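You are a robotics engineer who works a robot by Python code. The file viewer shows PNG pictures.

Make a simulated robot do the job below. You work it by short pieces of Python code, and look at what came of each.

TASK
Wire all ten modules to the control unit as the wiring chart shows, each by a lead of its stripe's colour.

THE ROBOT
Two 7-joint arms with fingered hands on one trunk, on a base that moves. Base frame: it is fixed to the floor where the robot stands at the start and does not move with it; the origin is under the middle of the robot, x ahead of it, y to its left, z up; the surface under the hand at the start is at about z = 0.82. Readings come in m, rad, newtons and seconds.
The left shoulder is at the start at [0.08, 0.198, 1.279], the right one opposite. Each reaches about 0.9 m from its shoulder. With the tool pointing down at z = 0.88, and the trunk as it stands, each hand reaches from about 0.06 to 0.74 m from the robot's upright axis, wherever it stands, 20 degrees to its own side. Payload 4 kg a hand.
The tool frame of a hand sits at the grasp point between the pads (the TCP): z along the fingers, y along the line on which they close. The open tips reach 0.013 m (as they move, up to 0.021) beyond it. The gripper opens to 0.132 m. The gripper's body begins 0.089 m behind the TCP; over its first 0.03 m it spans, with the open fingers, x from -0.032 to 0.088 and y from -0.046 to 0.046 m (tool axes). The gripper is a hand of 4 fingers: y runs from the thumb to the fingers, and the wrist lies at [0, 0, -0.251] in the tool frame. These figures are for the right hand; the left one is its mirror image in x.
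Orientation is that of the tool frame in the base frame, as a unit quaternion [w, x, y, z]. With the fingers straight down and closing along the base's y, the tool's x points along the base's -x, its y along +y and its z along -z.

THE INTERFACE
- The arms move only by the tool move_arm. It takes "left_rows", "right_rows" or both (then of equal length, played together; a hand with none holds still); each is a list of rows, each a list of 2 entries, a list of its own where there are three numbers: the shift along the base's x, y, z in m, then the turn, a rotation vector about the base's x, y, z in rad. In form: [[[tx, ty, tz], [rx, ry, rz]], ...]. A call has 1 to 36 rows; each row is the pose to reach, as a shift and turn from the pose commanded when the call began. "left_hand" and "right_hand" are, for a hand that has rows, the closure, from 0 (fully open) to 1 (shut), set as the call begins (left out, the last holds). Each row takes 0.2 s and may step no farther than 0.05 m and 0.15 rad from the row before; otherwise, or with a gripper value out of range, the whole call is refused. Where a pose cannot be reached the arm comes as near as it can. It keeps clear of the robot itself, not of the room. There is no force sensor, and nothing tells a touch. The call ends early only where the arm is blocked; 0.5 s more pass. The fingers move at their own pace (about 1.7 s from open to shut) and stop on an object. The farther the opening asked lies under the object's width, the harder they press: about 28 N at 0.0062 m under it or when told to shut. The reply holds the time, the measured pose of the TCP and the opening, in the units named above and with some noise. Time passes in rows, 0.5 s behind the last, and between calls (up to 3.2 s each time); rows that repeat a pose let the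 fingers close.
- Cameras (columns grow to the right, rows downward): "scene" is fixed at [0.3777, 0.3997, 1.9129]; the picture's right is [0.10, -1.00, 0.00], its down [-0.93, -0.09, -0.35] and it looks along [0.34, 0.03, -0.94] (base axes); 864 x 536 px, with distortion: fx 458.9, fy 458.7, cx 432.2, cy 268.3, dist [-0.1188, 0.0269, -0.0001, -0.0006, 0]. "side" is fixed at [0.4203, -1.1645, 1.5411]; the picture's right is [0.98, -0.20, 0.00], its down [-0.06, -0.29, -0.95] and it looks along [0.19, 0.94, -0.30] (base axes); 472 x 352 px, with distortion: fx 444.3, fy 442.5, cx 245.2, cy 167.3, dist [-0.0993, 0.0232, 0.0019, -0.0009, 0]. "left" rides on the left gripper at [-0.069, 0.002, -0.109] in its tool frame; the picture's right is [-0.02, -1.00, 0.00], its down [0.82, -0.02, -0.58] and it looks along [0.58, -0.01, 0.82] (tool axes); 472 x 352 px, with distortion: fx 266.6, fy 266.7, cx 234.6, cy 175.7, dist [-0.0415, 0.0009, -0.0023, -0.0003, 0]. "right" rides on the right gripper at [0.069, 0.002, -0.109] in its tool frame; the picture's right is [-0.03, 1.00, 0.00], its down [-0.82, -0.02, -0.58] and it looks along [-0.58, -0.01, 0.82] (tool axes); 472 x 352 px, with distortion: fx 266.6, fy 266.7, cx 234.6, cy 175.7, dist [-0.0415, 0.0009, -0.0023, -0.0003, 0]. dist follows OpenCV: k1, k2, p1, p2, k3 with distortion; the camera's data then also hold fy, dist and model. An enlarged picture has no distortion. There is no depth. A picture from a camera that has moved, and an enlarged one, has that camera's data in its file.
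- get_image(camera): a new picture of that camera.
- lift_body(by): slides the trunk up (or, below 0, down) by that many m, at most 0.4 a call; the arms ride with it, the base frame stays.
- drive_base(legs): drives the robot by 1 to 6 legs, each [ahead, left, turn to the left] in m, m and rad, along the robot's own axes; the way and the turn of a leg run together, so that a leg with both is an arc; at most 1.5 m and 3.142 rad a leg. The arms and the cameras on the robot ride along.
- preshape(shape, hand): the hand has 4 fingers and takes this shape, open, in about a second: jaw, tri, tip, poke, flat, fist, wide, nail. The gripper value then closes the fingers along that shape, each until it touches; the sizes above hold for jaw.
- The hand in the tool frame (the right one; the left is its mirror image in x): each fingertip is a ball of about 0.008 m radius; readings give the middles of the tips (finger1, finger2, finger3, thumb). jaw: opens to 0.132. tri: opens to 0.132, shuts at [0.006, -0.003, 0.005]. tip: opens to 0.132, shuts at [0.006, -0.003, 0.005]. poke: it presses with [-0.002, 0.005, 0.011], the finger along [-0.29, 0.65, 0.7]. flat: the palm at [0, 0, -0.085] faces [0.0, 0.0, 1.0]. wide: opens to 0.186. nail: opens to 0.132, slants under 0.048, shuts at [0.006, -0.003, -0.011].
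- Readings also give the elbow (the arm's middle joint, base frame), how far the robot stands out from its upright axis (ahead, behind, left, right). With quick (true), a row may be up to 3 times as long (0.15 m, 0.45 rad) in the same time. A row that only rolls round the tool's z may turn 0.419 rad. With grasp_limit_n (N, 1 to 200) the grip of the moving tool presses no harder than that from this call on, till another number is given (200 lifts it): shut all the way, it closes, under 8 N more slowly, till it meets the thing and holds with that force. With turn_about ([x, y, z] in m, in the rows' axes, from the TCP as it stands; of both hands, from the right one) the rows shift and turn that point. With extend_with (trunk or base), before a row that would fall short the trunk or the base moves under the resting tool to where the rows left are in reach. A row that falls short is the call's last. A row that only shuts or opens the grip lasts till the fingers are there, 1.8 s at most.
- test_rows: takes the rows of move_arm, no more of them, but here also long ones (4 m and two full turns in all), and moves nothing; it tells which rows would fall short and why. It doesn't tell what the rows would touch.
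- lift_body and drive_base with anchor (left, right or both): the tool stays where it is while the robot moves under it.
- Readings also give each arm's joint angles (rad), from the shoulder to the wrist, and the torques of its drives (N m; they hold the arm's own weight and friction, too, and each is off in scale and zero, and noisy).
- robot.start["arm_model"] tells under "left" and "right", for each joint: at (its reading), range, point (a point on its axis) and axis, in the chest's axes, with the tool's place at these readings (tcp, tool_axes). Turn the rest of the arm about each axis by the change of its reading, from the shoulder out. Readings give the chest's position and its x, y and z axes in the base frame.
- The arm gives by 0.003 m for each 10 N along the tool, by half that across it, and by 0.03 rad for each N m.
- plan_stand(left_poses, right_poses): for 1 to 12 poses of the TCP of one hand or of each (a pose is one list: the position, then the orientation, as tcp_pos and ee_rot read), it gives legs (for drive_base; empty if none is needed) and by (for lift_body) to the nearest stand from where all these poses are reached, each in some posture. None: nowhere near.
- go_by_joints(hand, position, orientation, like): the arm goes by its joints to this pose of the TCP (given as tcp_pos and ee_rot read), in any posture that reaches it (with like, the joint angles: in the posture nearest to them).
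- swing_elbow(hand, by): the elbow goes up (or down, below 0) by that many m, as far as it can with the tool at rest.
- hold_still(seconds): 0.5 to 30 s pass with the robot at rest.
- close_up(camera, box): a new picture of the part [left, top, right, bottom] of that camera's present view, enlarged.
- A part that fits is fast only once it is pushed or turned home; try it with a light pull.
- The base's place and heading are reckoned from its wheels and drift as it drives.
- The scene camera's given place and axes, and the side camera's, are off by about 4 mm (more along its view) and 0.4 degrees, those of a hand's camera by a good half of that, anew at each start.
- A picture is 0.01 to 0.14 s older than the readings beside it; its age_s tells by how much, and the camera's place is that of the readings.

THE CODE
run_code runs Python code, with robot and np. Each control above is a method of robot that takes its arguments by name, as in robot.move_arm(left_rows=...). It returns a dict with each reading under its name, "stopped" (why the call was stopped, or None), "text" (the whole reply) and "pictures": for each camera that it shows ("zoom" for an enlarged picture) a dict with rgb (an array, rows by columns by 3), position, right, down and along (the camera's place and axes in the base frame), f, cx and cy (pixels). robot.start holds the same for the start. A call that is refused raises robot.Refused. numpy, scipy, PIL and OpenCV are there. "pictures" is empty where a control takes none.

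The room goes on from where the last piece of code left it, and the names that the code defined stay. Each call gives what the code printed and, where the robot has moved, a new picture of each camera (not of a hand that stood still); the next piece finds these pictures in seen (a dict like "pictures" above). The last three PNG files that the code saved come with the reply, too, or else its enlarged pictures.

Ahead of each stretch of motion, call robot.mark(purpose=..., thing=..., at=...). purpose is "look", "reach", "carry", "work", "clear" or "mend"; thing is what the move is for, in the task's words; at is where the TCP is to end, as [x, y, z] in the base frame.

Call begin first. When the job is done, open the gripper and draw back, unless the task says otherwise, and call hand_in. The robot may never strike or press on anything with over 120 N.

Request:
begin()

```text
The code runs in /workdir/runs/start0.
time: 0.0
left_tcp_pos: [0.3647, 0.52, 0.9859]
left_ee_rot: [-0.001, 0.0, 1.0, 0.001]
left_width: 0.1318
left_shape: jaw
left_fingertips: [[-0.0173, 0.0734, 0.0045], [0.0178, 0.0738, 0.0053], [0.0189, -0.074, 0.005], [-0.0176, -0.0736, 0.0046]]
left_joint angles: [0.846, -0.19, 1.669, 0.559, 1.206, -2.765, 1.93]
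left_joint torques: [-0.62, 11.17, 13.23, 5.99, -0.17, -0.01, 0.07]
left_elbow: [0.1714, 0.3035, 1.1339]
right_tcp_pos: [0.6348, 0.0427, 1.0829]
right_ee_rot: [0.0, 0.0, 1.0, -0.001]
right_width: 0.1317
right_shape: jaw
right_fingertips: [[0.0184, 0.074, 0.0047], [-0.0186, 0.0741, 0.0051], [-0.0177, -0.074, 0.0054], [0.0176, -0.0734, 0.0061]]
right_joint angles: [-0.408, 1.049, 0.48, 0.534, 1.84, 2.868, 0.679]
right_joint torques: [-2.2, 20.8, 13.45, 6.32, 0.07, 0.46, 0.08]
right_elbow: [0.3655, -0.0718, 1.2253]
trunk travel left (down, up): [-0.689, 0.151]
robot x, y, heading: [-0.0004, -0.0008, 0.002]
stands out: [0.696, 0.275, 0.603, 0.285]
chest position: [0.0024, 0.0031, 1.2783]
chest axes: [[1.0, 0.0, -0.0027], [0.0, 1.0, -0.0016], [0.0027, 0.0016, 1.0]]
at 0 s; pictures: scene, right, left, side
```

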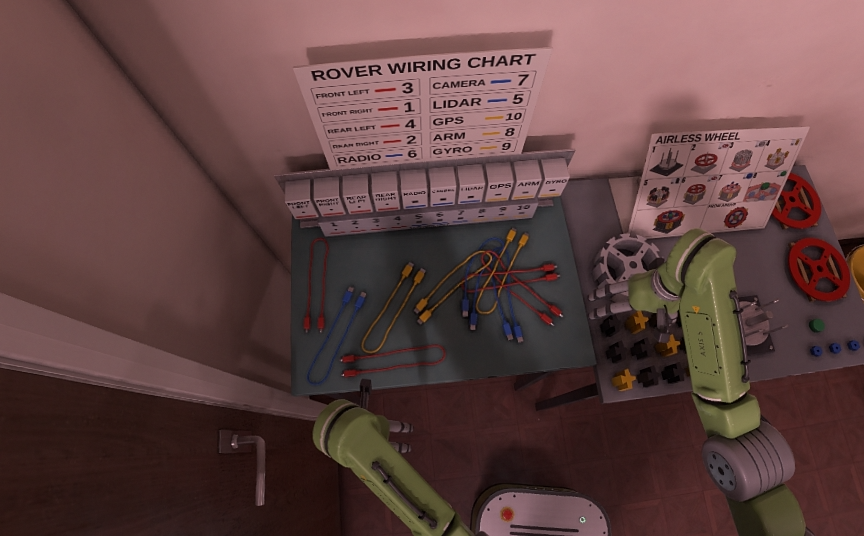

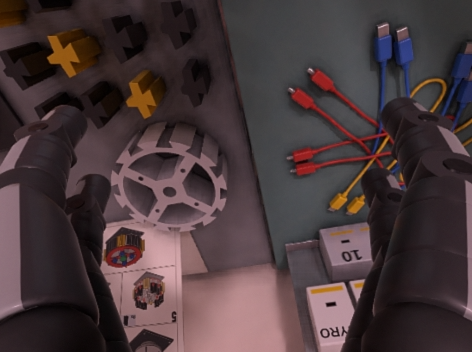

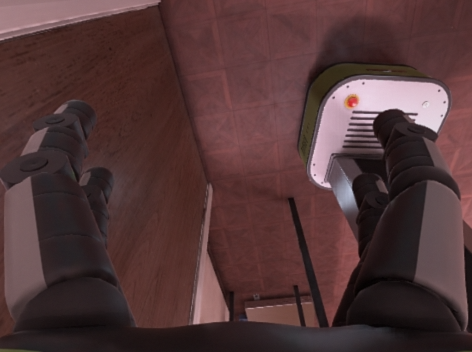

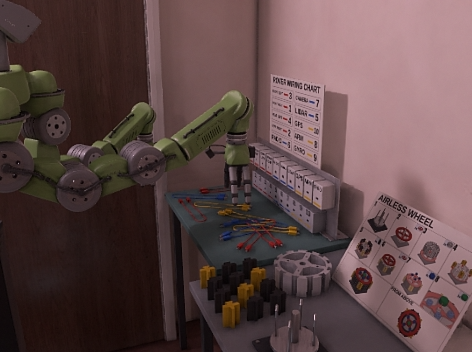

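```python
from PIL import Image
import cv2
print(robot.start.keys())
print(robot.start['arm_model'])
for k,v in robot.start['pictures'].items():
    print(k,{a:b for a,b in v.items() if a!='rgb'})
r=robot.close_up(camera='scene',box=[270,40,590,240]); Image.fromarray(r['pictures']['zoom']['rgb']).save('a.png')
print({a:b for a,b in r['pictures']['zoom'].items() if a!='rgb'}, r['pictures']['zoom']['rgb'].shape)
r=robot.close_up(camera='scene',box=[280,200,600,400]); Image.fromarray(r['pictures']['zoom']['rgb']).save('b.png')
r=robot.close_up(camera='side',box=[160,110,360,260]); Image.fromarray(r['pictures']['zoom']['rgb']).save('c.png')
print(r['text'])
```

```text
dict_keys(['stopped', 'text', 'time', 'left_tcp_pos', 'left_ee_rot', 'left_width', 'left_shape', 'left_fingertips', 'left_joint angles', 'left_joint torques', 'left_elbow', 'right_tcp_pos', 'right_ee_rot', 'right_width', 'right_shape', 'right_fingertips', 'right_joint angles', 'right_joint torques', 'right_elbow', 'trunk travel left (down, up)', 'robot x, y, heading', 'stands out', 'chest position', 'chest axes', 'pictures', 'arm_model'])
{'left': {'at': [0.84718, -0.19042, 1.66888, 0.55816, 1.20655, -2.7646, 1.92964], 'range': [[-1.8675, 1.8675], [-1.15192, 2.16421], [-0.45379, 1.65806], [0.03491, 2.56563], [-2.86234, 2.86234], [-2.86234, 2.86234], [-3.00197, 3.00197]], 'point': [[0.0763, 0.1953, 0.1007], [0.0766, 0.1955, 0.0007], [0.056, 0.1719, -0.1643], [0.1688, 0.2997, -0.1434], [0.2373, 0.3772, -0.1315], [0.3598, 0.516, -0.0377], [0.3601, 0.5162, -0.1077]], 'axis': [[-0.0027, -0.0016, 1.0], [0.7494, -0.6621, 0.0009], [0.7494, -0.6621, 0.0009], [0.7494, -0.6621, 0.0009], [-0.5903, -0.6688, -0.4519], [-0.3067, -0.8123, 0.4961], [-0.0045, -0.0033, 1.0]], 'slides': [False, False, False, False, False, False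, False], 'tcp': [0.3609, 0.5168, -0.2891], 'tool_axes': [[-1.0, 0.0004, -0.0045], [0.0004, 1.0, 0.0033], [0.0045, 0.0033, -1.0]]}, 'right': {'at': [-0.40858, 1.04982, 0.47909, 0.53477, 1.84045, 2.86688, 0.67806], 'range': [[-1.8675, 1.8675], [-1.15192, 2.16421], [-0.45379, 1.65806], [0.03491, 2.56563], [-2.86234, 2.86234], [-2.86234, 2.86234], [-3.00197, 3.00197]], 'point': [[0.0763, -0.1997, 0.1001], [0.0766, -0.1996, 0.0], [0.2105, -0.1416, -0.0831], [0.3658, -0.0744, -0.0536], [0.4603, -0.0335, -0.0389], [0.6278, 0.039, 0.0598], [0.6281, 0.0392, -0.0102]], 'axis': [[0.0027, 0.0016, -1.0], [0.3972, -0.9177, -0.0004], [0.3972, -0.9177, -0.0004], [0.3972, -0.9177, -0.0004], [0.8073, 0.3492, 0.4758], [0.6765, 0.5443, -0.4961], [0.0042, 0.0023, -1.0]], 'slides': [False, False, False, False, False, False, False], 'tcp': [0.6289, 0.0396, -0.1915], 'tool_axes': [[-1.0, 0.0, -0.0042], [0.0, 1.0, 0.0023], [0.0042, 0.0023, -1.0]]}}
scene {'position': array([0.3777, 0.3997, 1.9129]), 'right': array([ 0.0968, -0.9953,  0.    ]), 'down': array([-0.9338, -0.0908, -0.346 ]), 'along': array([ 0.3444,  0.0335, -0.9382]), 'f': 458.9, 'cx': 432.2, 'cy': 268.3, 'fy': 458.7, 'dist': array([-1.188e-01,  2.690e-02, -1.000e-04, -6.000e-04,  0.000e+00]), 'model': 'radial', 'age_s': 0.033}
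right {'position': array([0.5665, 0.0469, 1.1926]), 'right': array([ 2.560e-02,  9.997e-01, -9.000e-04]), 'down': array([ 0.8176, -0.0204,  0.5754]), 'along': array([ 0.5752, -0.0154, -0.8178]), 'f': 266.6, 'cx': 234.6, 'cy': 175.7, 'fy': 266.7, 'dist': array([-0.0415,  0.0009, -0.0023, -0.0003,  0.    ]), 'model': 'radial', 'age_s': 0.025}
left {'position': array([0.4361, 0.5212, 1.0934]), 'right': array([ 2.490e-02, -9.997e-01, -7.000e-04]), 'down': array([-0.8163, -0.0207,  0.5774]), 'along': array([-0.5772, -0.0138, -0.8165]), 'f': 266.6, 'cx': 234.6, 'cy': 175.7, 'fy': 266.7, 'dist': array([-0.0415,  0.0009, -0.0023, -0.0003,  0.    ]), 'model': 'radial', 'age_s': 0.051}
side {'position': array([ 0.4203, -1.1645,  1.5411]), 'right': array([ 0.9807, -0.1956,  0.    ]), 'down': array([-0.0585, -0.2934, -0.9542]), 'along': array([ 0.1867,  0.9358, -0.2991]), 'f': 444.3, 'cx': 245.2, 'cy': 167.3, 'fy': 442.5, 'dist': array([-0.0993,  0.0232,  0.0019, -0.0009,  0.    ]), 'model': 'radial', 'age_s': 0.05}
{'position': array([0.3777, 0.3997, 1.9129]), 'right': array([ 0.0968, -0.9953,  0.    ]), 'down': array([-0.9338, -0.0908, -0.346 ]), 'along': array([ 0.3444,  0.0335, -0.9382]), 'f': 1172.3, 'cx': 437.4, 'cy': 610.0, 'age_s': 0.033} (538, 864, 3)
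2.31 times; it has an f, cx and cy of its own
at 0 s; pictures: a.png, b.png, c.png
```

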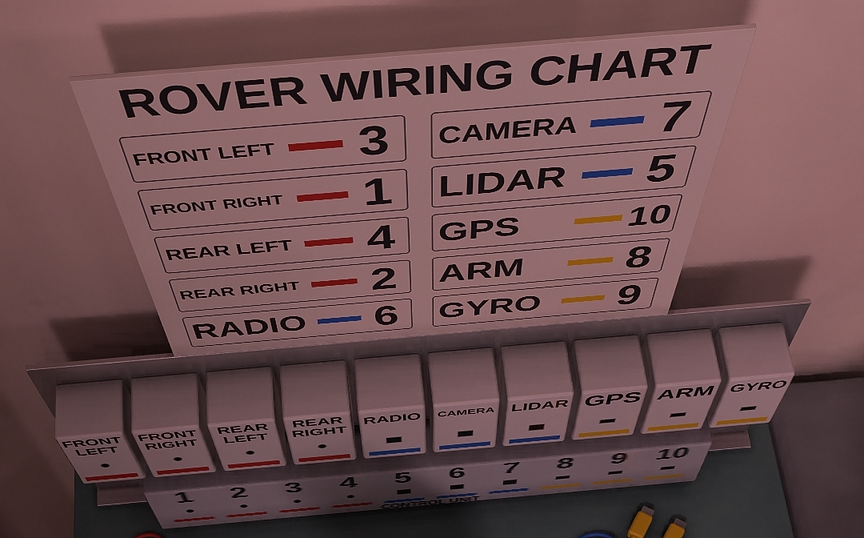

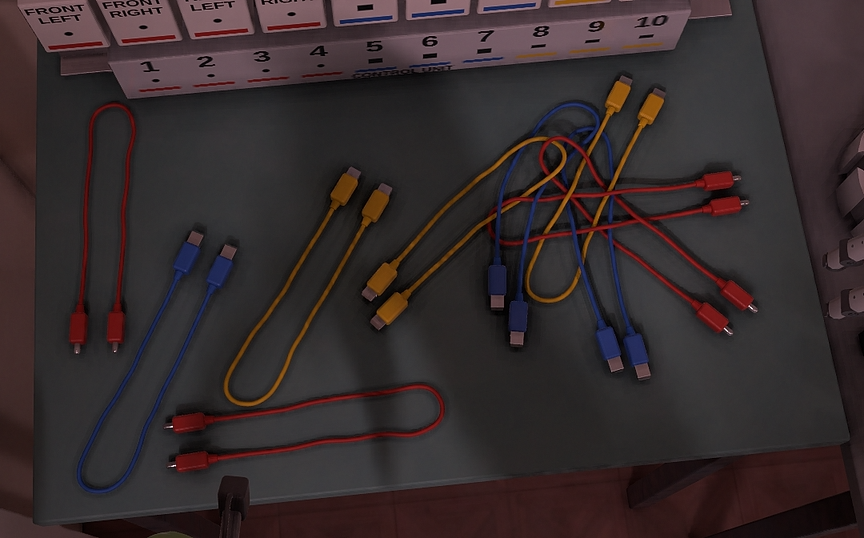

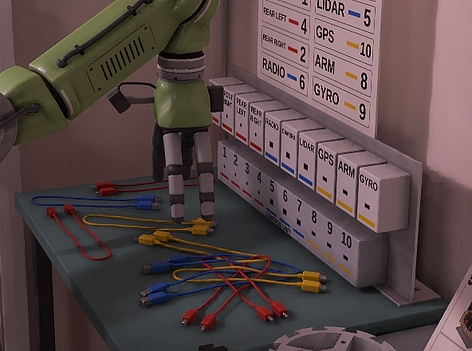

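```python
import pickle
Z={}
def zoom(cam,box,name=None):
    r=robot.close_up(camera=cam,box=list(box)); p=r['pictures']['zoom']
    if name: Image.fromarray(p['rgb']).save(name+'.png'); Z[name]=p
    return p
zoom('scene',[280,155,424,244],'s1');zoom('scene',[425,145,569,234],'s2');zoom('scene',[430,222,574,350],'s3')
```

```text
at 0 s; pictures: s1.png, s2.png, s3.png
```

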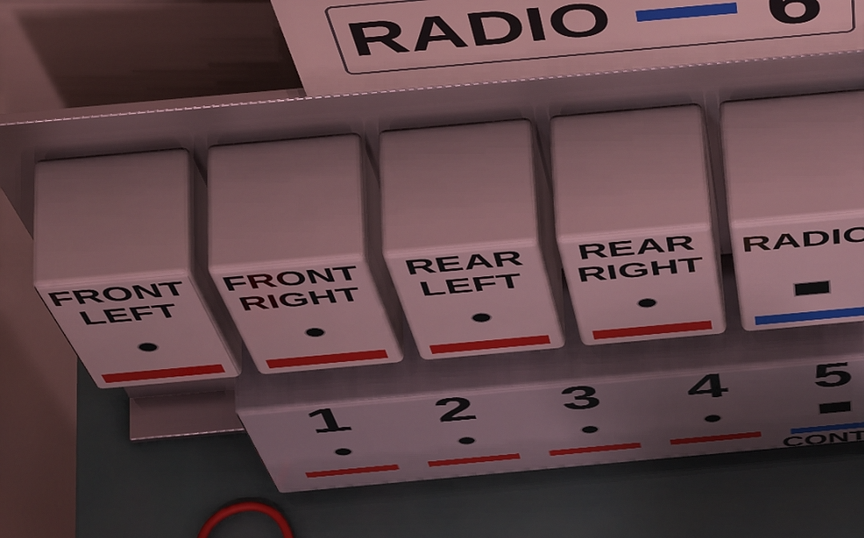

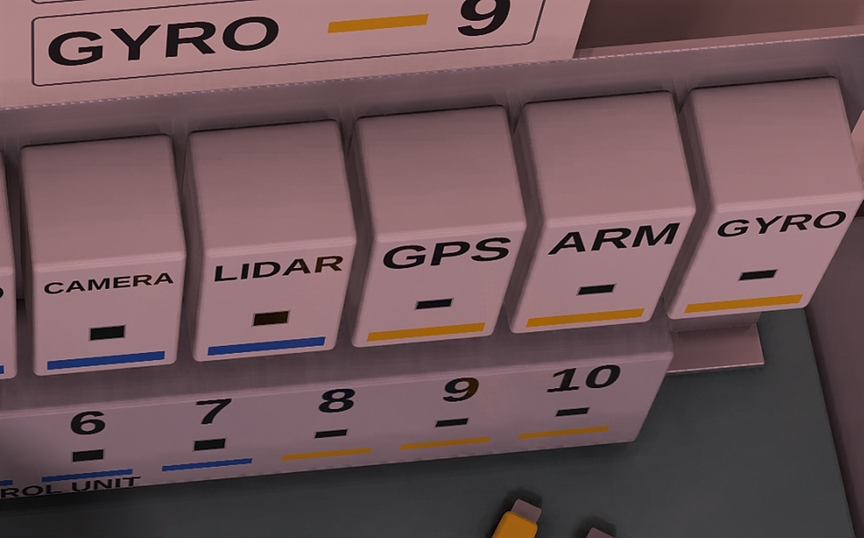

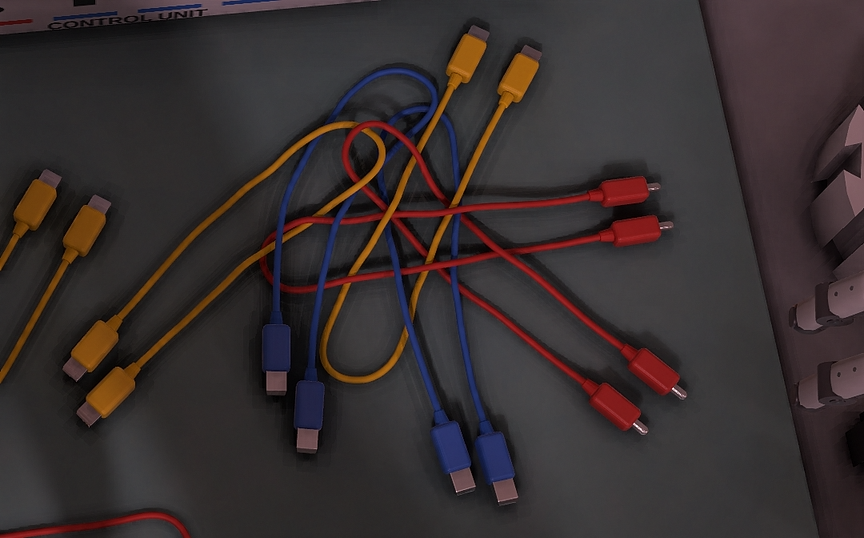

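```python
zoom('side',[245,135,345,245],'d1');zoom('right',[275,10,472,230],'d2');zoom('right',[280,190,400,310],'d3')
```

```text
at 0 s; pictures: d1.png, d2.png, d3.png
```

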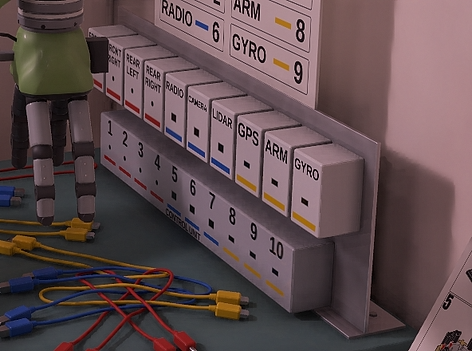

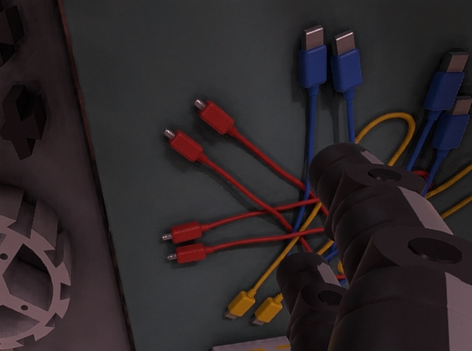

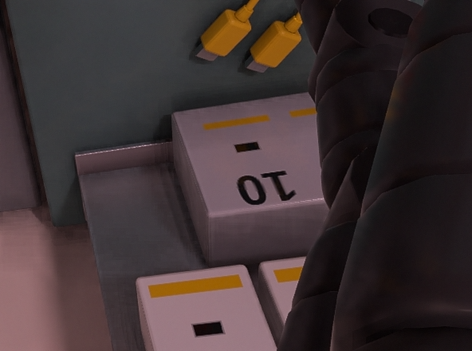

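```python
from scipy.optimize import least_squares
from scipy.spatial.transform import Rotation as Rot
np.set_printoptions(precision=4,suppress=True,linewidth=160)
def ray(p,u,v):
    if 'dist' in p and p['dist'] is not None:
        K=np.array([[p['f'],0,p['cx']],[0,p.get('fy',p['f']),p['cy']],[0,0,1.]])
        x,y=cv2.undistortPoints(np.array([[[u,v]]],float),K,np.array(p['dist']))[0,0]
    else: x,y=(u-p['cx'])/p['f'],(v-p['cy'])/p['f']
    d=x*p['right']+y*p['down']+p['along']
    return np.array(p['position']),d/np.linalg.norm(d)
def proj(p,X):
    X=np.atleast_2d(X)-p['position']; 
    x=X@p['right']/(X@p['along']); y=X@p['down']/(X@p['along'])
    if 'dist' in p and p['dist'] is not None:
        k1,k2,p1,p2,k3=p['dist']; r2=x*x+y*y; s=1+k1*r2+k2*r2*r2
        x,y=x*s+2*p1*x*y+p2*(r2+2*x*x), y*s+p1*(r2+2*y*y)+2*p2*x*y
    return np.stack([p['f']*x+p['cx'],p.get('fy',p['f'])*y+p['cy']],1)
def onz(p,u,v,z):
    o,d=ray(p,u,v); return o+d*(z-o[2])/d[2]
def tri(*obs):
    A=np.zeros((3,3));b=np.zeros(3);R=[ray(*o) for o in obs]
    for o,d in R:
        M=np.eye(3)-np.outer(d,d);A+=M;b+=M@o
    X=np.linalg.solve(A,b)
    return X,[round(float(np.linalg.norm(np.cross(X-o,d))),4) for o,d in R]
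s1,s2,s3,d1,d2,d3=[Z[k] for k in 's1 s2 s3 d1 d2 d3'.split()]
print('gyro',tri((s2,757,274),(d1,305,201)),tri((s2,757,274),(d3,207,329)),tri((d1,305,201),(d3,207,329)))
print('arm',tri((s2,596,289),(d1,275,184)))
print('gps',tri((s2,433,304),(d1,247,168)))
print('lidar',tri((s2,270,318),(d1,222,150)))
print('cam',tri((s2,107,332),(d1,197,134)))
print('radio',tri((s1,812,288),(d1,175,120)))
print('10',tri((s2,572,412),(d1,276,271)),tri((s2,572,412),(d3,247,146)),tri((d1,276,271),(d3,247,146)))
print('9',tri((s2,451,422),(d1,253,255)))
print('7',tri((s2,209,444),(d1,211,224)))
print('5',tri((s1,834,407),(d1,174,195)))
print('1',tri((s1,343,451),(d1,110,146)))
print('red plug',tri((s3,655,371),(d2,188,146)),tri((s3,615,407),(d2,214,116)))
print('blue plug',tri((s3,495,457),(d2,313,66)))
print('yel',tri((s3,518,75),(d2,241,304)),tri((s3,518,75),(d1,229,311)))
zoom('side',[245,140,305,200],'d4');zoom('side',[280,165,340,235],'d5');zoom('side',[205,205,300,255],'d6')
```

```text
gyro (array([0.9379, 0.1738, 0.9868]), [0.0003, 0.0003]) (array([0.9346, 0.1748, 0.9926]), [0.0007, 0.0007]) (array([0.9396, 0.1758, 0.9881]), [0.002, 0.002])
arm (array([0.9258, 0.236 , 0.9846]), [0.0003, 0.0003])
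gps (array([0.9138, 0.2989, 0.9823]), [0.0007, 0.0007])
lidar (array([0.9019, 0.3618, 0.9832]), [0.0001, 0.0001])
cam (array([0.8889, 0.4245, 0.9838]), [0.0002, 0.0002])
radio (array([0.8773, 0.4874, 0.9825]), [0.0002, 0.0002])
10 (array([0.9272, 0.2263, 0.8818]), [0.0009, 0.0009]) (array([0.9231, 0.2274, 0.8875]), [0.0, 0.0]) (array([0.9301, 0.2311, 0.8805]), [0.0007, 0.0007])
9 (array([0.9172, 0.2775, 0.8809]), [0.0003, 0.0003])
7 (array([0.8965, 0.3794, 0.8807]), [0.0, 0.0])
5 (array([0.8762, 0.4813, 0.8817]), [0.0005, 0.0005])
1 (array([0.8358, 0.6847, 0.8825]), [0.0008, 0.0008])
red plug (array([0.6851, 0.1324, 0.8566]), [0.0013, 0.0013]) (array([0.6636, 0.1529, 0.8483]), [0.0016, 0.0016])
blue plug (array([0.6269, 0.2212, 0.8528]), [0.0014, 0.0014])
yel (array([0.8669, 0.2147, 0.85  ]), [0.0007, 0.0007]) (array([0.8699, 0.2134, 0.844 ]), [0.0003, 0.0003])
at 0 s; pictures: d4.png, d5.png, d6.png
```

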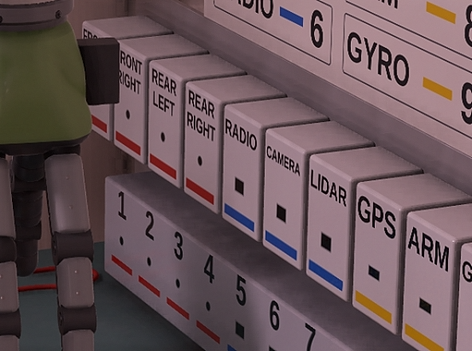

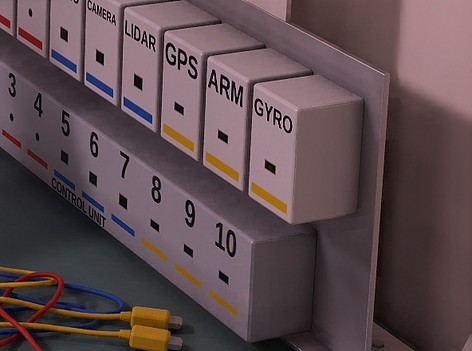

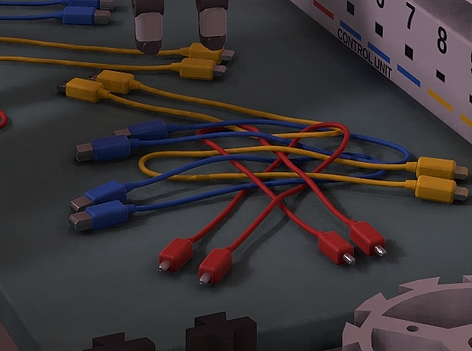

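```python
import os
print(os.cpu_count())
S=robot.start['pictures']
sc,sd=S['scene'],S['side']
print('table FL',tri((sc,292,393),(sd,167,194)))
for n,(u,v) in dict(FL=(292,393),FR=(597,366),BR=(563,195),BL=(293,222)).items(): print(n,onz(sc,u,v,0.84))
for n,(u,v) in dict(t2FL=(603,403),t2BL=(565,180)).items(): print(n,onz(sc,u,v,0.82))
print('door floor',onz(sc,340,500,0),onz(sc,338,420,0), onz(S['left'],160,8,0),onz(S['left'],210,185,0))
print('base',onz(sc,475,510,0.3),onz(sc,545,487,0.3),onz(sc,607,520,0.3))
print('legs',onz(sc,537,405,0),onz(sc,517,385,0))
zoom('scene',[200,330,620,536],'e1');zoom('side',[0,0,330,352],'e2');zoom('scene',[295,250,440,385],'e3')
```

```text
2
table FL (array([0.438 , 0.733 , 0.8303]), [0.0024, 0.0024])
FL [0.4351 0.73   0.84  ]
FR [0.5648 0.0275 0.84  ]
BR [1.0144 0.1087 0.84  ]
BL [0.865  0.8135 0.84  ]
t2FL [0.482  0.0068 0.82  ]
t2BL [1.0747 0.097  0.82  ]
door floor [0.0966 0.7295 0.    ] [0.3954 0.7821 0.    ] [0.3779 0.7831 0.    ] [-0.3988  0.628   0.    ]
base [0.1549 0.2389 0.3   ] [0.2438 0.0144 0.3   ] [ 0.1542 -0.1949  0.3   ]
legs [ 0.5313 -0.0136  0.    ] [0.6049 0.0718 0.    ]
at 0 s; pictures: e1.png, e2.png, e3.png
```

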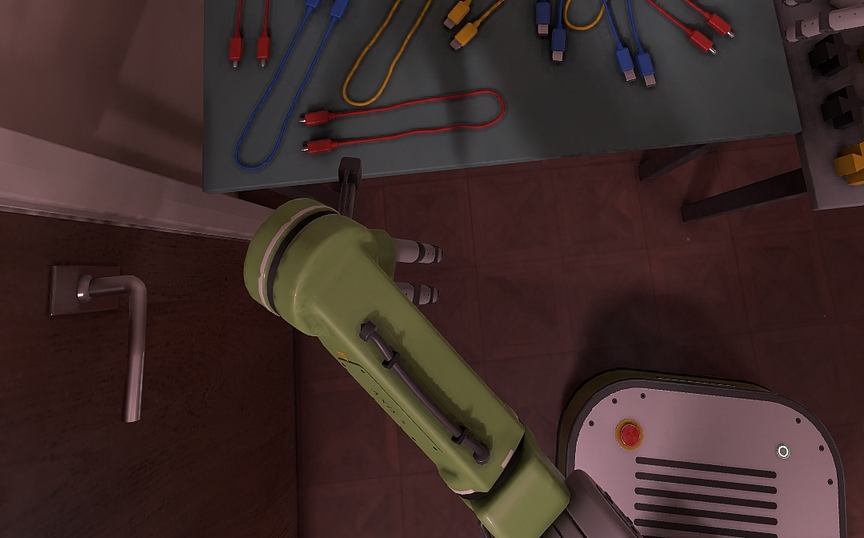

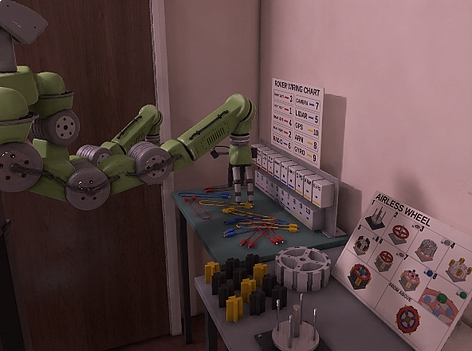

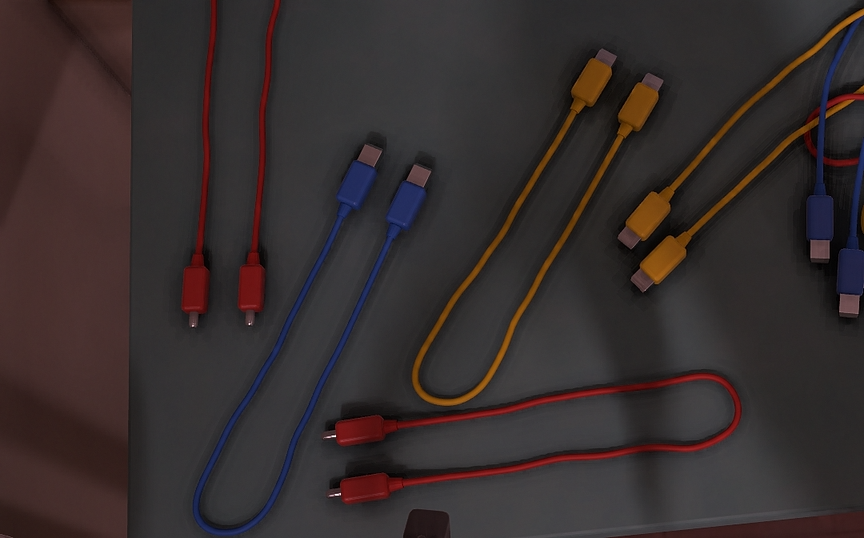

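```python
AM=robot.start['arm_model']
def rotv(v): return Rot.from_rotvec(v).as_matrix()
def q2R(q): return Rot.from_quat([q[1],q[2],q[3],q[0]]).as_matrix()
def R2q(R):
    x,y,z,w=Rot.from_matrix(R).as_quat(); return [w,x,y,z]
def rod(a,t):
    K=np.array([[0,-a[2],a[1]],[a[2],0,-a[0]],[-a[1],a[0],0]]); return np.eye(3)+np.sin(t)*K+(1-np.cos(t))*K@K
_AM={h:dict(at=np.array(AM[h]['at']),pt=np.array(AM[h]['point']),ax=np.array(AM[h]['axis'])/np.linalg.norm(AM[h]['axis'],axis=1)[:,None],tcp=np.array(AM[h]['tcp']),Rt=Rot.from_matrix(np.array(AM[h]['tool_axes']).T).as_matrix(),rng=np.array(AM[h]['range'])) for h in AM}
def fk(h,q,full=False):
    m=_AM[h];R=np.eye(3);p=np.zeros(3);pts=[];axs=[]
    for i in range(7):
        pts.append(R@m['pt'][i]+p);axs.append(R@m['ax'][i])
        Ri=rod(m['ax'][i],q[i]-m['at'][i]); p=p+R@(m['pt'][i]-Ri@m['pt'][i]); R=R@Ri
    P=R@m['tcp']+p; RR=R@m['Rt']
    return (P,RR,np.array(pts),np.array(axs)) if full else (P,RR)
print(fk('left',_AM['left']['at']),q2R(robot.start['left_ee_rot']))
TH=0.197
Nn=np.array([np.cos(TH),np.sin(TH),0]);Tt=np.array([-np.sin(TH),np.cos(TH),0]);Zz=np.array([0,0,1.])
RW=np.stack([Nn,Tt,Zz],1)
OW=np.array([0.8813,0.456,0])
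def W(n,t,z): return OW+RW@np.array([n,t,z])
def toW(X): return (np.array(X)-OW)@RW
def topview(pics,z=0.845,nr=(-0.42,0.02),tr=(-0.38,0.38),res=0.0006,grid=True):
    ns=np.arange(nr[1],nr[0],-res);ts=np.arange(tr[1],tr[0],-res)
    G=np.stack(np.meshgrid(ns,ts,indexing='ij'),-1).reshape(-1,2)
    X=OW+G[:,:1]*Nn+G[:,1:]*Tt+z*Zz
    out=np.zeros((len(ns),len(ts),3),np.uint8)
    for p in pics:
        uv=proj(p,X).reshape(len(ns),len(ts),2).astype(np.float32)
        im=cv2.remap(p['rgb'],uv[...,0],uv[...,1],cv2.INTER_LINEAR)
        h,w=p['rgb'].shape[:2]
        m=(uv[...,0]>1)&(uv[...,0]<w-2)&(uv[...,1]>1)&(uv[...,1]<h-2)
        out[m]=im[m]
    out=np.clip(255*(out/255.)**0.7*1.15,0,255).astype(np.uint8)
    if grid:
        for n in np.arange(np.ceil(nr[0]/0.05)*0.05,nr[1],0.05):
            y=int(round((nr[1]-n)/res)); cv2.line(out,(0,y),(10,y),(255,255,255),1); cv2.putText(out,'%.2f'%n,(12,y+4),0,0.4,(255,255,255),1)
        for t in np.arange(np.ceil(tr[0]/0.05)*0.05,tr[1],0.05):
            x=int(round((tr[1]-t)/res)); cv2.line(out,(x,len(ns)-10),(x,len(ns)),(255,255,255),1); cv2.putText(out,'%.2f'%t,(x-16,len(ns)-14),0,0.4,(255,255,255),1)
    return out
def tablepics():
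    return [zoom('scene',b) for b in ([280,195,445,298],[435,190,600,293],[280,295,445,398],[435,285,600,388])]
TP0=tablepics()
Image.fromarray(topview(TP0)).save('top.png')
p=zoom('scene',[455,235,535,315]); im=np.clip(255*(p['rgb']/255.)**0.7*1.2,0,255).astype(np.uint8)
Image.fromarray(im).resize((1296,807),Image.LANCZOS).save('pile.png')
```

```text
(array([ 0.3609,  0.5168, -0.2891]), array([[-1.    ,  0.0004,  0.0045],
       [ 0.0004,  1.    ,  0.0033],
       [-0.0045,  0.0033, -1.    ]])) [[-1.     0.    -0.002]
 [-0.     1.     0.002]
 [ 0.002  0.002 -1.   ]]
at 0 s; pictures: top.png, pile.png
```

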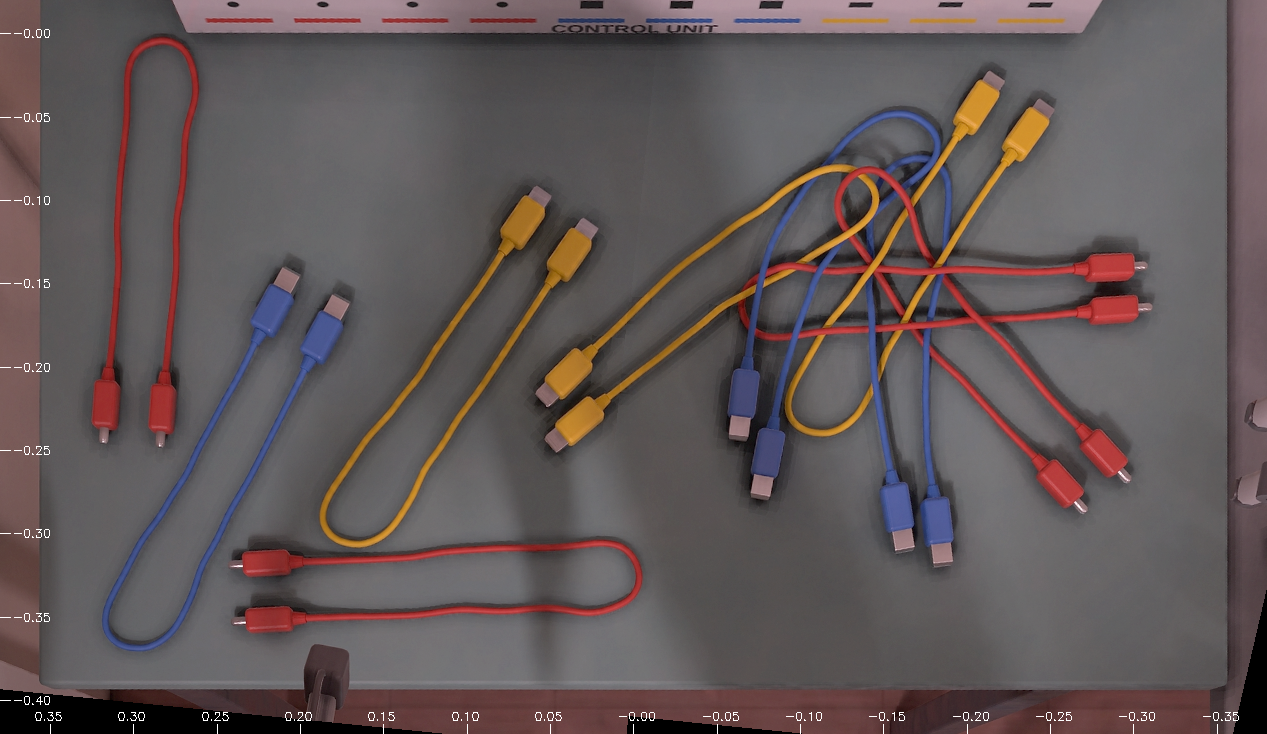

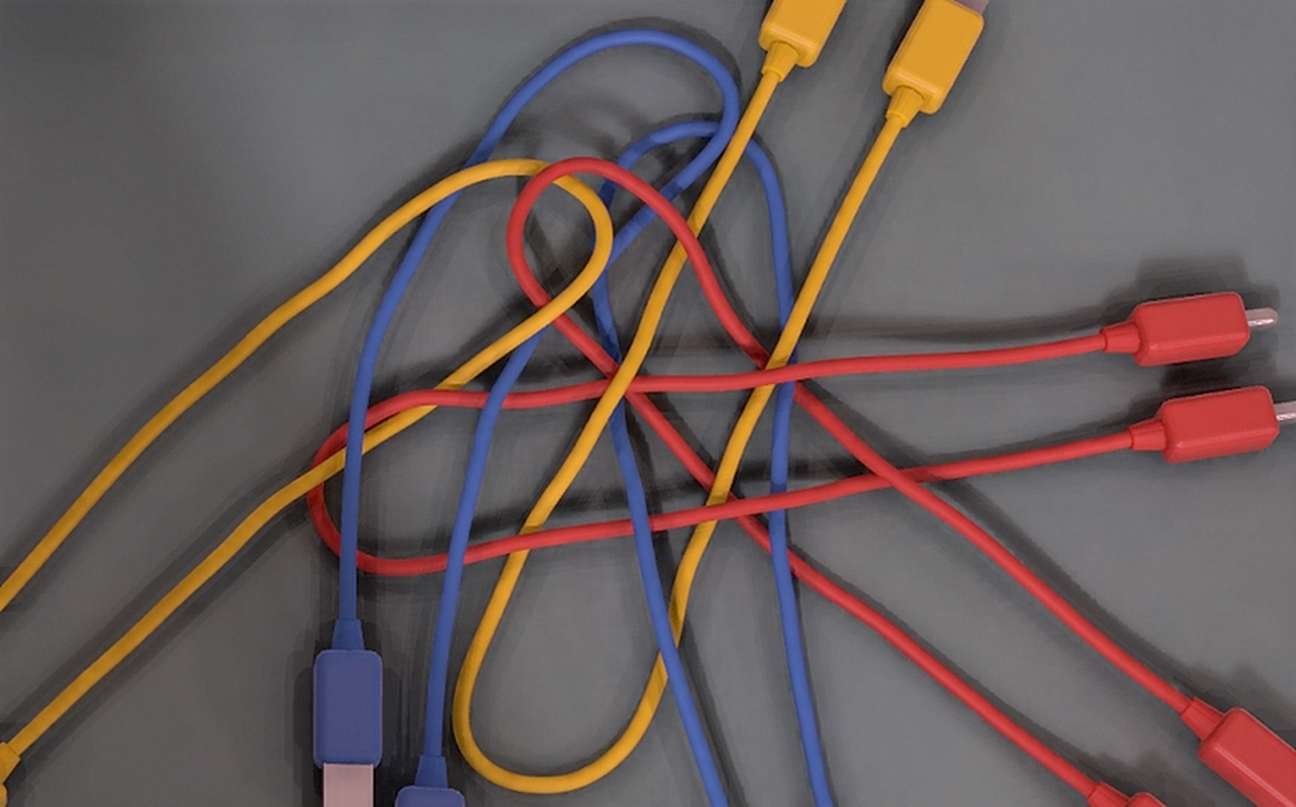

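```python
def dirW(ang): a=np.radians(ang); return np.cos(a)*Nn+np.sin(a)*Tt
def graspR(ang,tilt,hand='left',opt='B'):
    d=dirW(ang);a=np.radians(tilt)
    z=np.sin(a)*d-np.cos(a)*Zz; x=np.cos(a)*d+np.sin(a)*Zz
    if (hand=='right')!=(opt=='A'): x=-x
    return np.stack([x,np.cross(z,x),z],1)
def ik(h,P,R,q0,it=80,qref=None):
    q=np.array(q0,float);rng=_AM[h]['rng']
    for k in range(it):
        p,r,pts,axs=fk(h,q,True)
        e=np.r_[P-p,0.3*Rot.from_matrix(R@r.T).as_rotvec()]
        if np.linalg.norm(e)<2e-4 and k>0: break
        J=np.r_[np.cross(axs,p-pts).T,0.3*axs.T]
        w=np.ones(7)
        for _ in range(3):
            Jw=J*w; dq=w*(Jw.T@np.linalg.solve(Jw@Jw.T+1e-4*np.eye(6),e))
            bad=((q<=rng[:,0]+0.021)&(dq<0))|((q>=rng[:,1]-0.021)&(dq>0))
            if not bad.any(): break
            w[bad]=0
        s=min(1,0.3/max(1e-9,np.abs(dq).max())); q=np.clip(q+s*dq,rng[:,0]+0.02,rng[:,1]-0.02)
    return q,np.linalg.norm(e)
def tochest(P,R,st):
    n,t,hd,cz=st; Rb=rod(Zz,TH+hd); return Rb.T@(P-W(n,t,cz)),Rb.T@R
plugs0=dict(R1=(-0.222,0.30,180),B1=(-0.172,0.20,-27),Y1=(-0.122,0.052,-33),R2=(-0.335,0.218,90),Y2=(-0.217,0.035,133),B2=(-0.235,-0.073,175),B3=(-0.288,-0.17,-173),Y3=(-0.05,-0.22,-33),R3=(-0.152,-0.287,-88),R4=(-0.262,-0.27,-140))
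rs=np.random.RandomState(0)
def sols(h,P,R,n=25):
    out=[]
    for k in range(n):
        rng=_AM[h]['rng'];q,e=ik(h,P,R,rs.uniform(rng[:,0],rng[:,1]))
        if e<1e-3: out.append(q)
    return np.array(out)
st=(-0.68,-0.15,0,1.40)
for nm,(n,t,z,a) in {**{k:(v[0],v[1],0.85,v[2]) for k,v in plugs0.items()},'p1':(-0.02,0.234,0.882,0),'p5':(-0.02,0.026,0.882,0),'p10':(-0.02,-0.234,0.882,0),'m1':(-0.02,0.288,0.984,0),'m10':(-0.02,-0.288,0.984,0)}.items():
    P,R=tochest(W(n,t,z),graspR(a,30),st); s=sols('left',P,R,16)
    print(nm,len(s))
    for sg in (1,-1):
        ss=s[s[:,5]*sg>0] if len(s) else s
        if len(ss): print('   ',np.round(ss[np.argsort(ss[:,1])][[0,-1]],2).tolist())
```

```text
R1 0
B1 4
    [[0.59, -0.02, 0.29, 1.37, 0.96, -1.66, -2.15], [0.59, 0.3, -0.37, 1.74, 0.97, -1.7, -2.12]]
Y1 5
    [[0.2, -0.25, 0.82, 0.96, 0.78, -1.38, -2.04], [0.2, 0.29, -0.35, 1.73, 0.83, -1.56, -1.92]]
R2 10
    [[0.17, -0.65, 0.86, 1.34, 2.08, 1.77, 2.46], [0.17, -0.05, -0.32, 2.07, 1.99, 1.95, 2.29]]
    [[0.17, -0.93, 1.48, 0.78, -0.1, -1.52, 0.42], [0.17, -0.05, -0.32, 2.07, 0.12, -1.95, 0.42]]
Y2 7
    [[-0.22, 0.21, 0.79, 0.33, 2.07, 2.2, -2.94], [-0.22, 0.21, 0.79, 0.33, 2.07, 2.2, -2.94]]
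    [[-0.22, 0.21, 0.86, 0.22, 0.45, -2.14, 1.72], [-0.22, 0.62, -0.33, 1.26, 0.74, -2.58, 1.96]]
B2 4
    [[-0.26, 0.4, 0.57, 0.34, 2.39, 2.3, -2.25], [-0.26, 0.51, 0.12, 0.81, 2.19, 2.57, -2.43]]
    [[-0.26, 0.4, 0.61, 0.26, 0.9, -2.26, 2.55], [-0.26, 0.42, 0.44, 0.52, 1.01, -2.41, 2.67]]
B3 11
    [[-0.43, 0.24, 0.93, 0.06, 2.71, 2.07, -1.75], [-0.43, 0.48, -0.06, 1.12, 2.36, 2.62, -2.04]]
    [[-0.43, 0.21, 0.8, 0.3, 1.06, -2.21, 2.9], [-0.43, 0.24, 0.93, 0.05, 0.97, -2.07, 2.79]]
Y3 8
    [[-0.42, 0.27, 0.87, 0.1, 0.34, -0.84, -1.58], [-0.42, 0.7, -0.43, 1.26, 0.42, -1.18, -1.44]]
R3 6
    [[-0.44, 0.28, 0.63, 0.46, 0.9, -1.37, -2.44], [-0.44, 0.67, -0.37, 1.21, 0.94, -1.54, -2.3]]
R4 4
    [[-0.49, 0.3, 0.66, 0.38, 1.09, -1.88, -2.98], [-0.49, 0.63, -0.26, 1.14, 1.21, -2.11, -2.78]]
p1 4
    [[0.39, 0.21, 0.81, 0.4, 0.54, -1.11, -1.75], [0.39, 0.7, -0.43, 1.35, 0.59, -1.34, -1.62]]
p5 8
    [[-0.04, -0.02, 1.11, 0.3, 2.84, 1.02, 1.35], [-0.04, 0.57, -0.43, 1.55, 2.73, 1.38, 1.23]]
    [[-0.04, 0.24, 0.24, 1.19, 0.36, -1.35, -1.14], [-0.04, 0.57, -0.43, 1.55, 0.37, -1.38, -1.13]]
p10 5
    [[-0.55, 0.57, 0.24, 0.65, 2.5, 1.2, 1.89], [-0.55, 0.57, 0.24, 0.65, 2.5, 1.2, 1.89]]
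    [[-0.55, 0.52, 0.47, 0.39, -0.02, -1.11, -0.59], [-0.55, 0.88, -0.43, 1.05, 0.04, -1.25, -0.59]]
m1 2
    [[0.49, 0.32, 0.64, 0.81, 0.7, -1.56, -1.61], [0.49, 0.75, -0.33, 1.47, 0.76, -1.71, -1.52]]
m10 8
    [[-0.63, 0.58, 0.53, 0.52, 2.41, 1.44, 1.84], [-0.63, 0.82, -0.11, 1.04, 2.37, 1.58, 1.74]]
    [[-0.63, 0.59, 0.51, 0.54, 0.1, -1.45, -0.48], [-0.63, 0.96, -0.39, 1.17, 0.16, -1.58, -0.46]]
at 0 s; pictures: none, as the robot has not moved
```

```python
robot.mark(purpose='reach',thing='first lead plug (shape the hand)',at=[0.3647,0.52,0.9859])
r=robot.preshape(shape='tip',hand='left'); print(r['text'])
zoom('scene',[340,385,440,470],'h1'); zoom('side',[100,110,200,210],'h2')
```

```text
time: 0.9
left_tcp_pos: [0.3649, 0.5201, 0.9859]
left_ee_rot: [-0.001, 0.0, 1.0, 0.001]
left_width: 0.1318
left_shape: tip
left_fingertips: [[-0.0173, 0.0734, 0.0045], [0.0178, 0.0738, 0.0053], [0.0189, -0.074, 0.005], [-0.0176, -0.0736, 0.0046]]
left_joint angles: [0.846, -0.188, 1.669, 0.555, 1.208, -2.765, 1.93]
left_joint torques: [-0.01, 11.54, 13.08, 5.37, -0.21, -0.01, 0.09]
left_elbow: [0.1714, 0.3035, 1.1339]
right_tcp_pos: [0.6348, 0.043, 1.083]
right_ee_rot: [0.0, 0.0, 1.0, -0.001]
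right_width: 0.1317
right_shape: jaw
right_fingertips: [[0.0184, 0.074, 0.0047], [-0.0186, 0.0741, 0.0051], [-0.0177, -0.074, 0.0054], [0.0176, -0.0734, 0.0061]]
right_joint angles: [-0.408, 1.054, 0.475, 0.534, 1.84, 2.866, 0.679]
right_joint torques: [-1.79, 21.33, 12.58, 5.65, 0.1, 0.53, 0.09]
right_elbow: [0.3693, -0.0705, 1.225]
trunk travel left (down, up): [-0.689, 0.151]
robot x, y, heading: [-0.0004, -0.0008, 0.002]
stands out: [0.696, 0.275, 0.603, 0.285]
chest position: [0.0024, 0.003, 1.2783]
chest axes: [[1.0, 0.0, -0.0027], [0.0, 1.0, -0.0016], [0.0027, 0.0016, 1.0]]
at 1 s; pictures: scene, side, h1.png, h2.png
```

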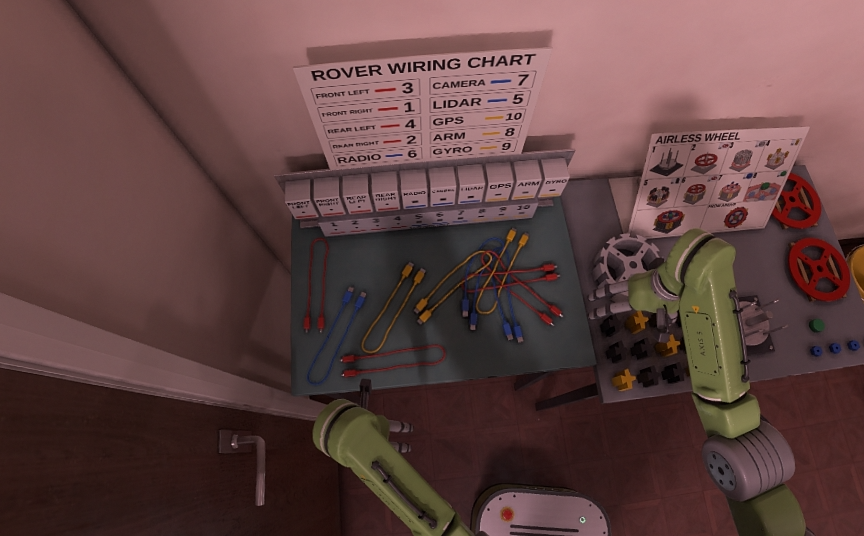

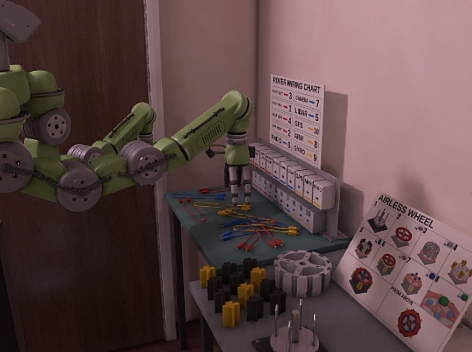

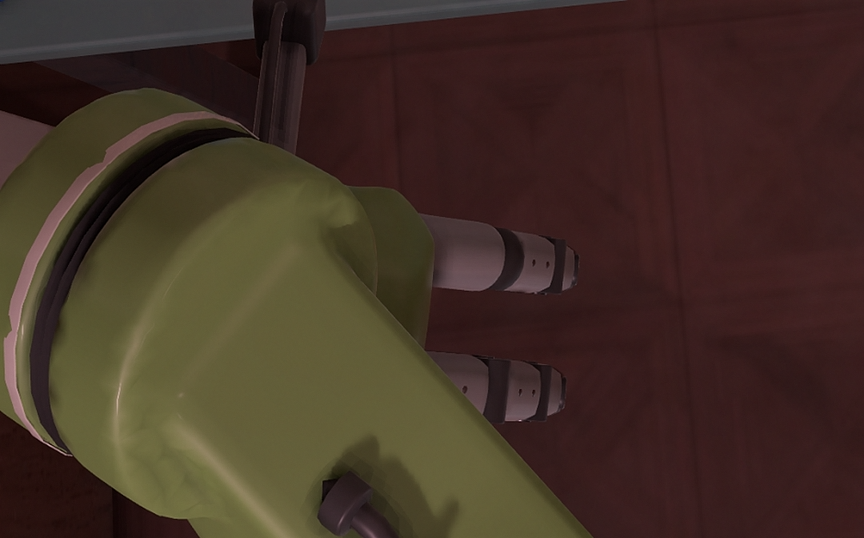

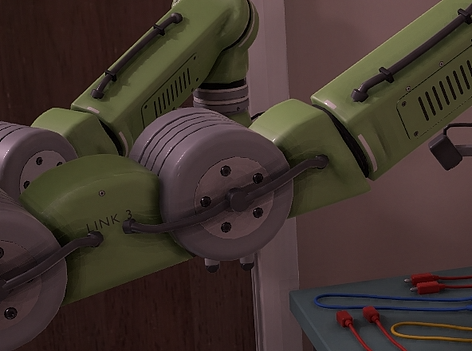

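```python
# planar table of the left arm: radial distance, height of the wrist, forearm elevation
g2,g3,g4=np.meshgrid(np.linspace(-1.1,2.1,65),np.linspace(-0.40,1.6,41),np.linspace(0.08,2.5,49),indexing='ij')
m=_AM['left'];rad=np.array([0.6621,0.7494,0]);P2=np.array([[(p-m['pt'][1])@rad,(p-m['pt'][1])[2]] for p in m['pt']]);c=P2[:,0]+1j*P2[:,1]
a2=g2-m['at'][1];a3=a2+g3-m['at'][2];a4=a3+g4-m['at'][3]
wr=(c[2]-c[1])*np.exp(1j*a2)+(c[3]-c[2])*np.exp(1j*a3)+(c[5]-c[3])*np.exp(1j*a4)
el=np.angle(c[5]-c[4])+a4
q=m['at'].copy();q[1:4]+=[0.3,-0.2,0.1];pts=fk('left',q,True)[2];print((pts[5]-pts[1])@rad,(pts[5]-pts[1])[2],(c[2]-c[1])*np.exp(.3j)+(c[3]-c[2])*np.exp(.1j)+(c[5]-c[3])*np.exp(.2j))
print(abs(c[2]-c[1]),abs(c[3]-c[2]),abs(c[5]-c[3]))
from scipy.spatial import cKDTree
KT=cKDTree(np.c_[wr.real.ravel(),wr.imag.ravel()]);elr=el.ravel()
def feas(P,R,sh):
    w=P-0.251*R[:,2]-sh; r_=np.hypot(w[0],w[1]); idx=KT.query_ball_point([r_,w[2]],0.008)
    if not idx: return -90
    e=elr[idx];u=np.array([w[0],w[1]])/r_
    cs=np.cos(e)*(u@R[:2,2])+np.sin(e)*R[2,2]
    return 115-np.degrees(np.arccos(cs.max()))
test=[(W(v[0],v[1],z),graspR(v[2],25)) for v in plugs0.values() for z in (0.85,0.93)]+[(W(n,t,z),graspR(0,25)) for n in (-0.01,) for t in (-0.288,0,0.288) for z in (0.882,0.984,1.03)]
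for sn in (-0.60,-0.56,-0.52):
  for stt in (0.0,0.05,0.1):
    print(sn,stt,[round(min(feas(P,R,W(sn,stt,cz)) for P,R in test)) for cz in (1.28,1.32,1.36,1.40,1.42)])
```

```text
0.4481597005092356 0.03184635035612053 (0.44815998043331284+0.03184561909327174j)
0.16794719970874775 0.17173470222188641 0.3073064265711708
-0.6 0.0 [-9, -3, 2, -90, -90]
-0.6 0.05 [-6, -3, 3, -90, -90]
-0.6 0.1 [-5, -90, -90, -90, -90]
-0.56 0.0 [-14, -6, 0, 8, 11]
-0.56 0.05 [-12, -5, 3, 8, 11]
-0.56 0.1 [-9, -3, 3, -90, -90]
-0.52 0.0 [-18, -12, -4, 5, 8]
-0.52 0.05 [-17, -9, -3, 6, 11]
-0.52 0.1 [-15, -9, -1, 8, 12]
at 1 s; pictures: none, as the robot has not moved
```

```python
from scipy.interpolate import PchipInterpolator, CubicSpline
def cont_rotvec(R,prev):
    v=Rot.from_matrix(R).as_rotvec(); n=np.linalg.norm(v)
    if n>1e-6:
        alt=v-2*np.pi*v/n
        if np.linalg.norm(alt-prev)<np.linalg.norm(v-prev): v=alt
    return v
def ease(n):
    u=np.arange(1,n+1)/n
    a=min(0.5,max(0.2,2.5/n))
    return np.where(u<a,u*u/(2*a),np.where(u>1-a,1-a-(1-u)**2/(2*a),u-a/2))/(1-a),1/(1-a)
robot.mark(purpose='reach',thing='stand at the table (raise the trunk)',at=[0.365,0.52,1.116])
r=robot.lift_body(by=0.13); print(r['text'])
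P0=np.array(r['right_tcp_pos']); D=np.array([0.26,-0.38,1.10])-P0
s,_=ease(17)
rowsR=[[(D*k+np.array([0.05,-0.04,0])*np.sin(np.pi*k)).tolist(),[0,0,-1.0*k]] for k in s]
print(robot.test_rows(right_rows=rowsR)['text'])
```

```text
time: 3.0
left_tcp_pos: [0.3674, 0.5194, 1.116]
left_ee_rot: [-0.001, 0.0, 1.0, 0.001]
left_width: 0.1318
left_shape: tip
left_fingertips: [[-0.0173, 0.0734, 0.0045], [0.0178, 0.0738, 0.0053], [0.0189, -0.074, 0.005], [-0.0176, -0.0736, 0.0046]]
left_joint angles: [0.846, -0.188, 1.686, 0.538, 1.206, -2.763, 1.93]
left_joint torques: [-0.26, 11.5, 13.66, 5.42, -0.04, -0.11, 0.1]
left_elbow: [0.1731, 0.2998, 1.263]
right_tcp_pos: [0.635, 0.0443, 1.2145]
right_ee_rot: [-0.001, 0.0, 1.0, -0.001]
right_width: 0.1317
right_shape: jaw
right_fingertips: [[0.0184, 0.074, 0.0047], [-0.0186, 0.0741, 0.0051], [-0.0177, -0.074, 0.0054], [0.0176, -0.0734, 0.0061]]
right_joint angles: [-0.408, 1.054, 0.489, 0.518, 1.845, 2.861, 0.682]
right_joint torques: [-1.54, 21.26, 13.46, 4.94, -0.01, 0.49, 0.09]
right_elbow: [0.3687, -0.071, 1.3532]
trunk travel left (down, up): [-0.819, 0.021]
robot x, y, heading: [-0.0004, -0.0008, 0.002]
stands out: [0.697, 0.275, 0.603, 0.285]
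chest position: [0.0043, 0.0033, 1.4067]
chest axes: [[1.0, 0.0, -0.0028], [0.0, 1.0, -0.0016], [0.0028, 0.0016, 1.0]]
right hand would fall short: row 7, 8, 9, 10, 11, 12, 13, 14, 15, 16, 17 (row 7: joint 3, 6 at its end (1 is at the shoulder); short by 0.01 m and 0.017 rad; no clear posture reaches the last pose from here; it does with the base 0.0 m ahead and 0.2 to the left; it does with the tool turned by [-0.105, -0.506, 0.0] rad about the base axes; with extend_with the robot looks for a place from which the rows are in reach)
right fingertips at the last pose, as now bent (base frame): [[0.31, -0.328, 1.095], [0.33, -0.358, 1.095], [0.205, -0.438, 1.095], [0.186, -0.408, 1.095]]
at 3 s; pictures: scene, right, left, side
```

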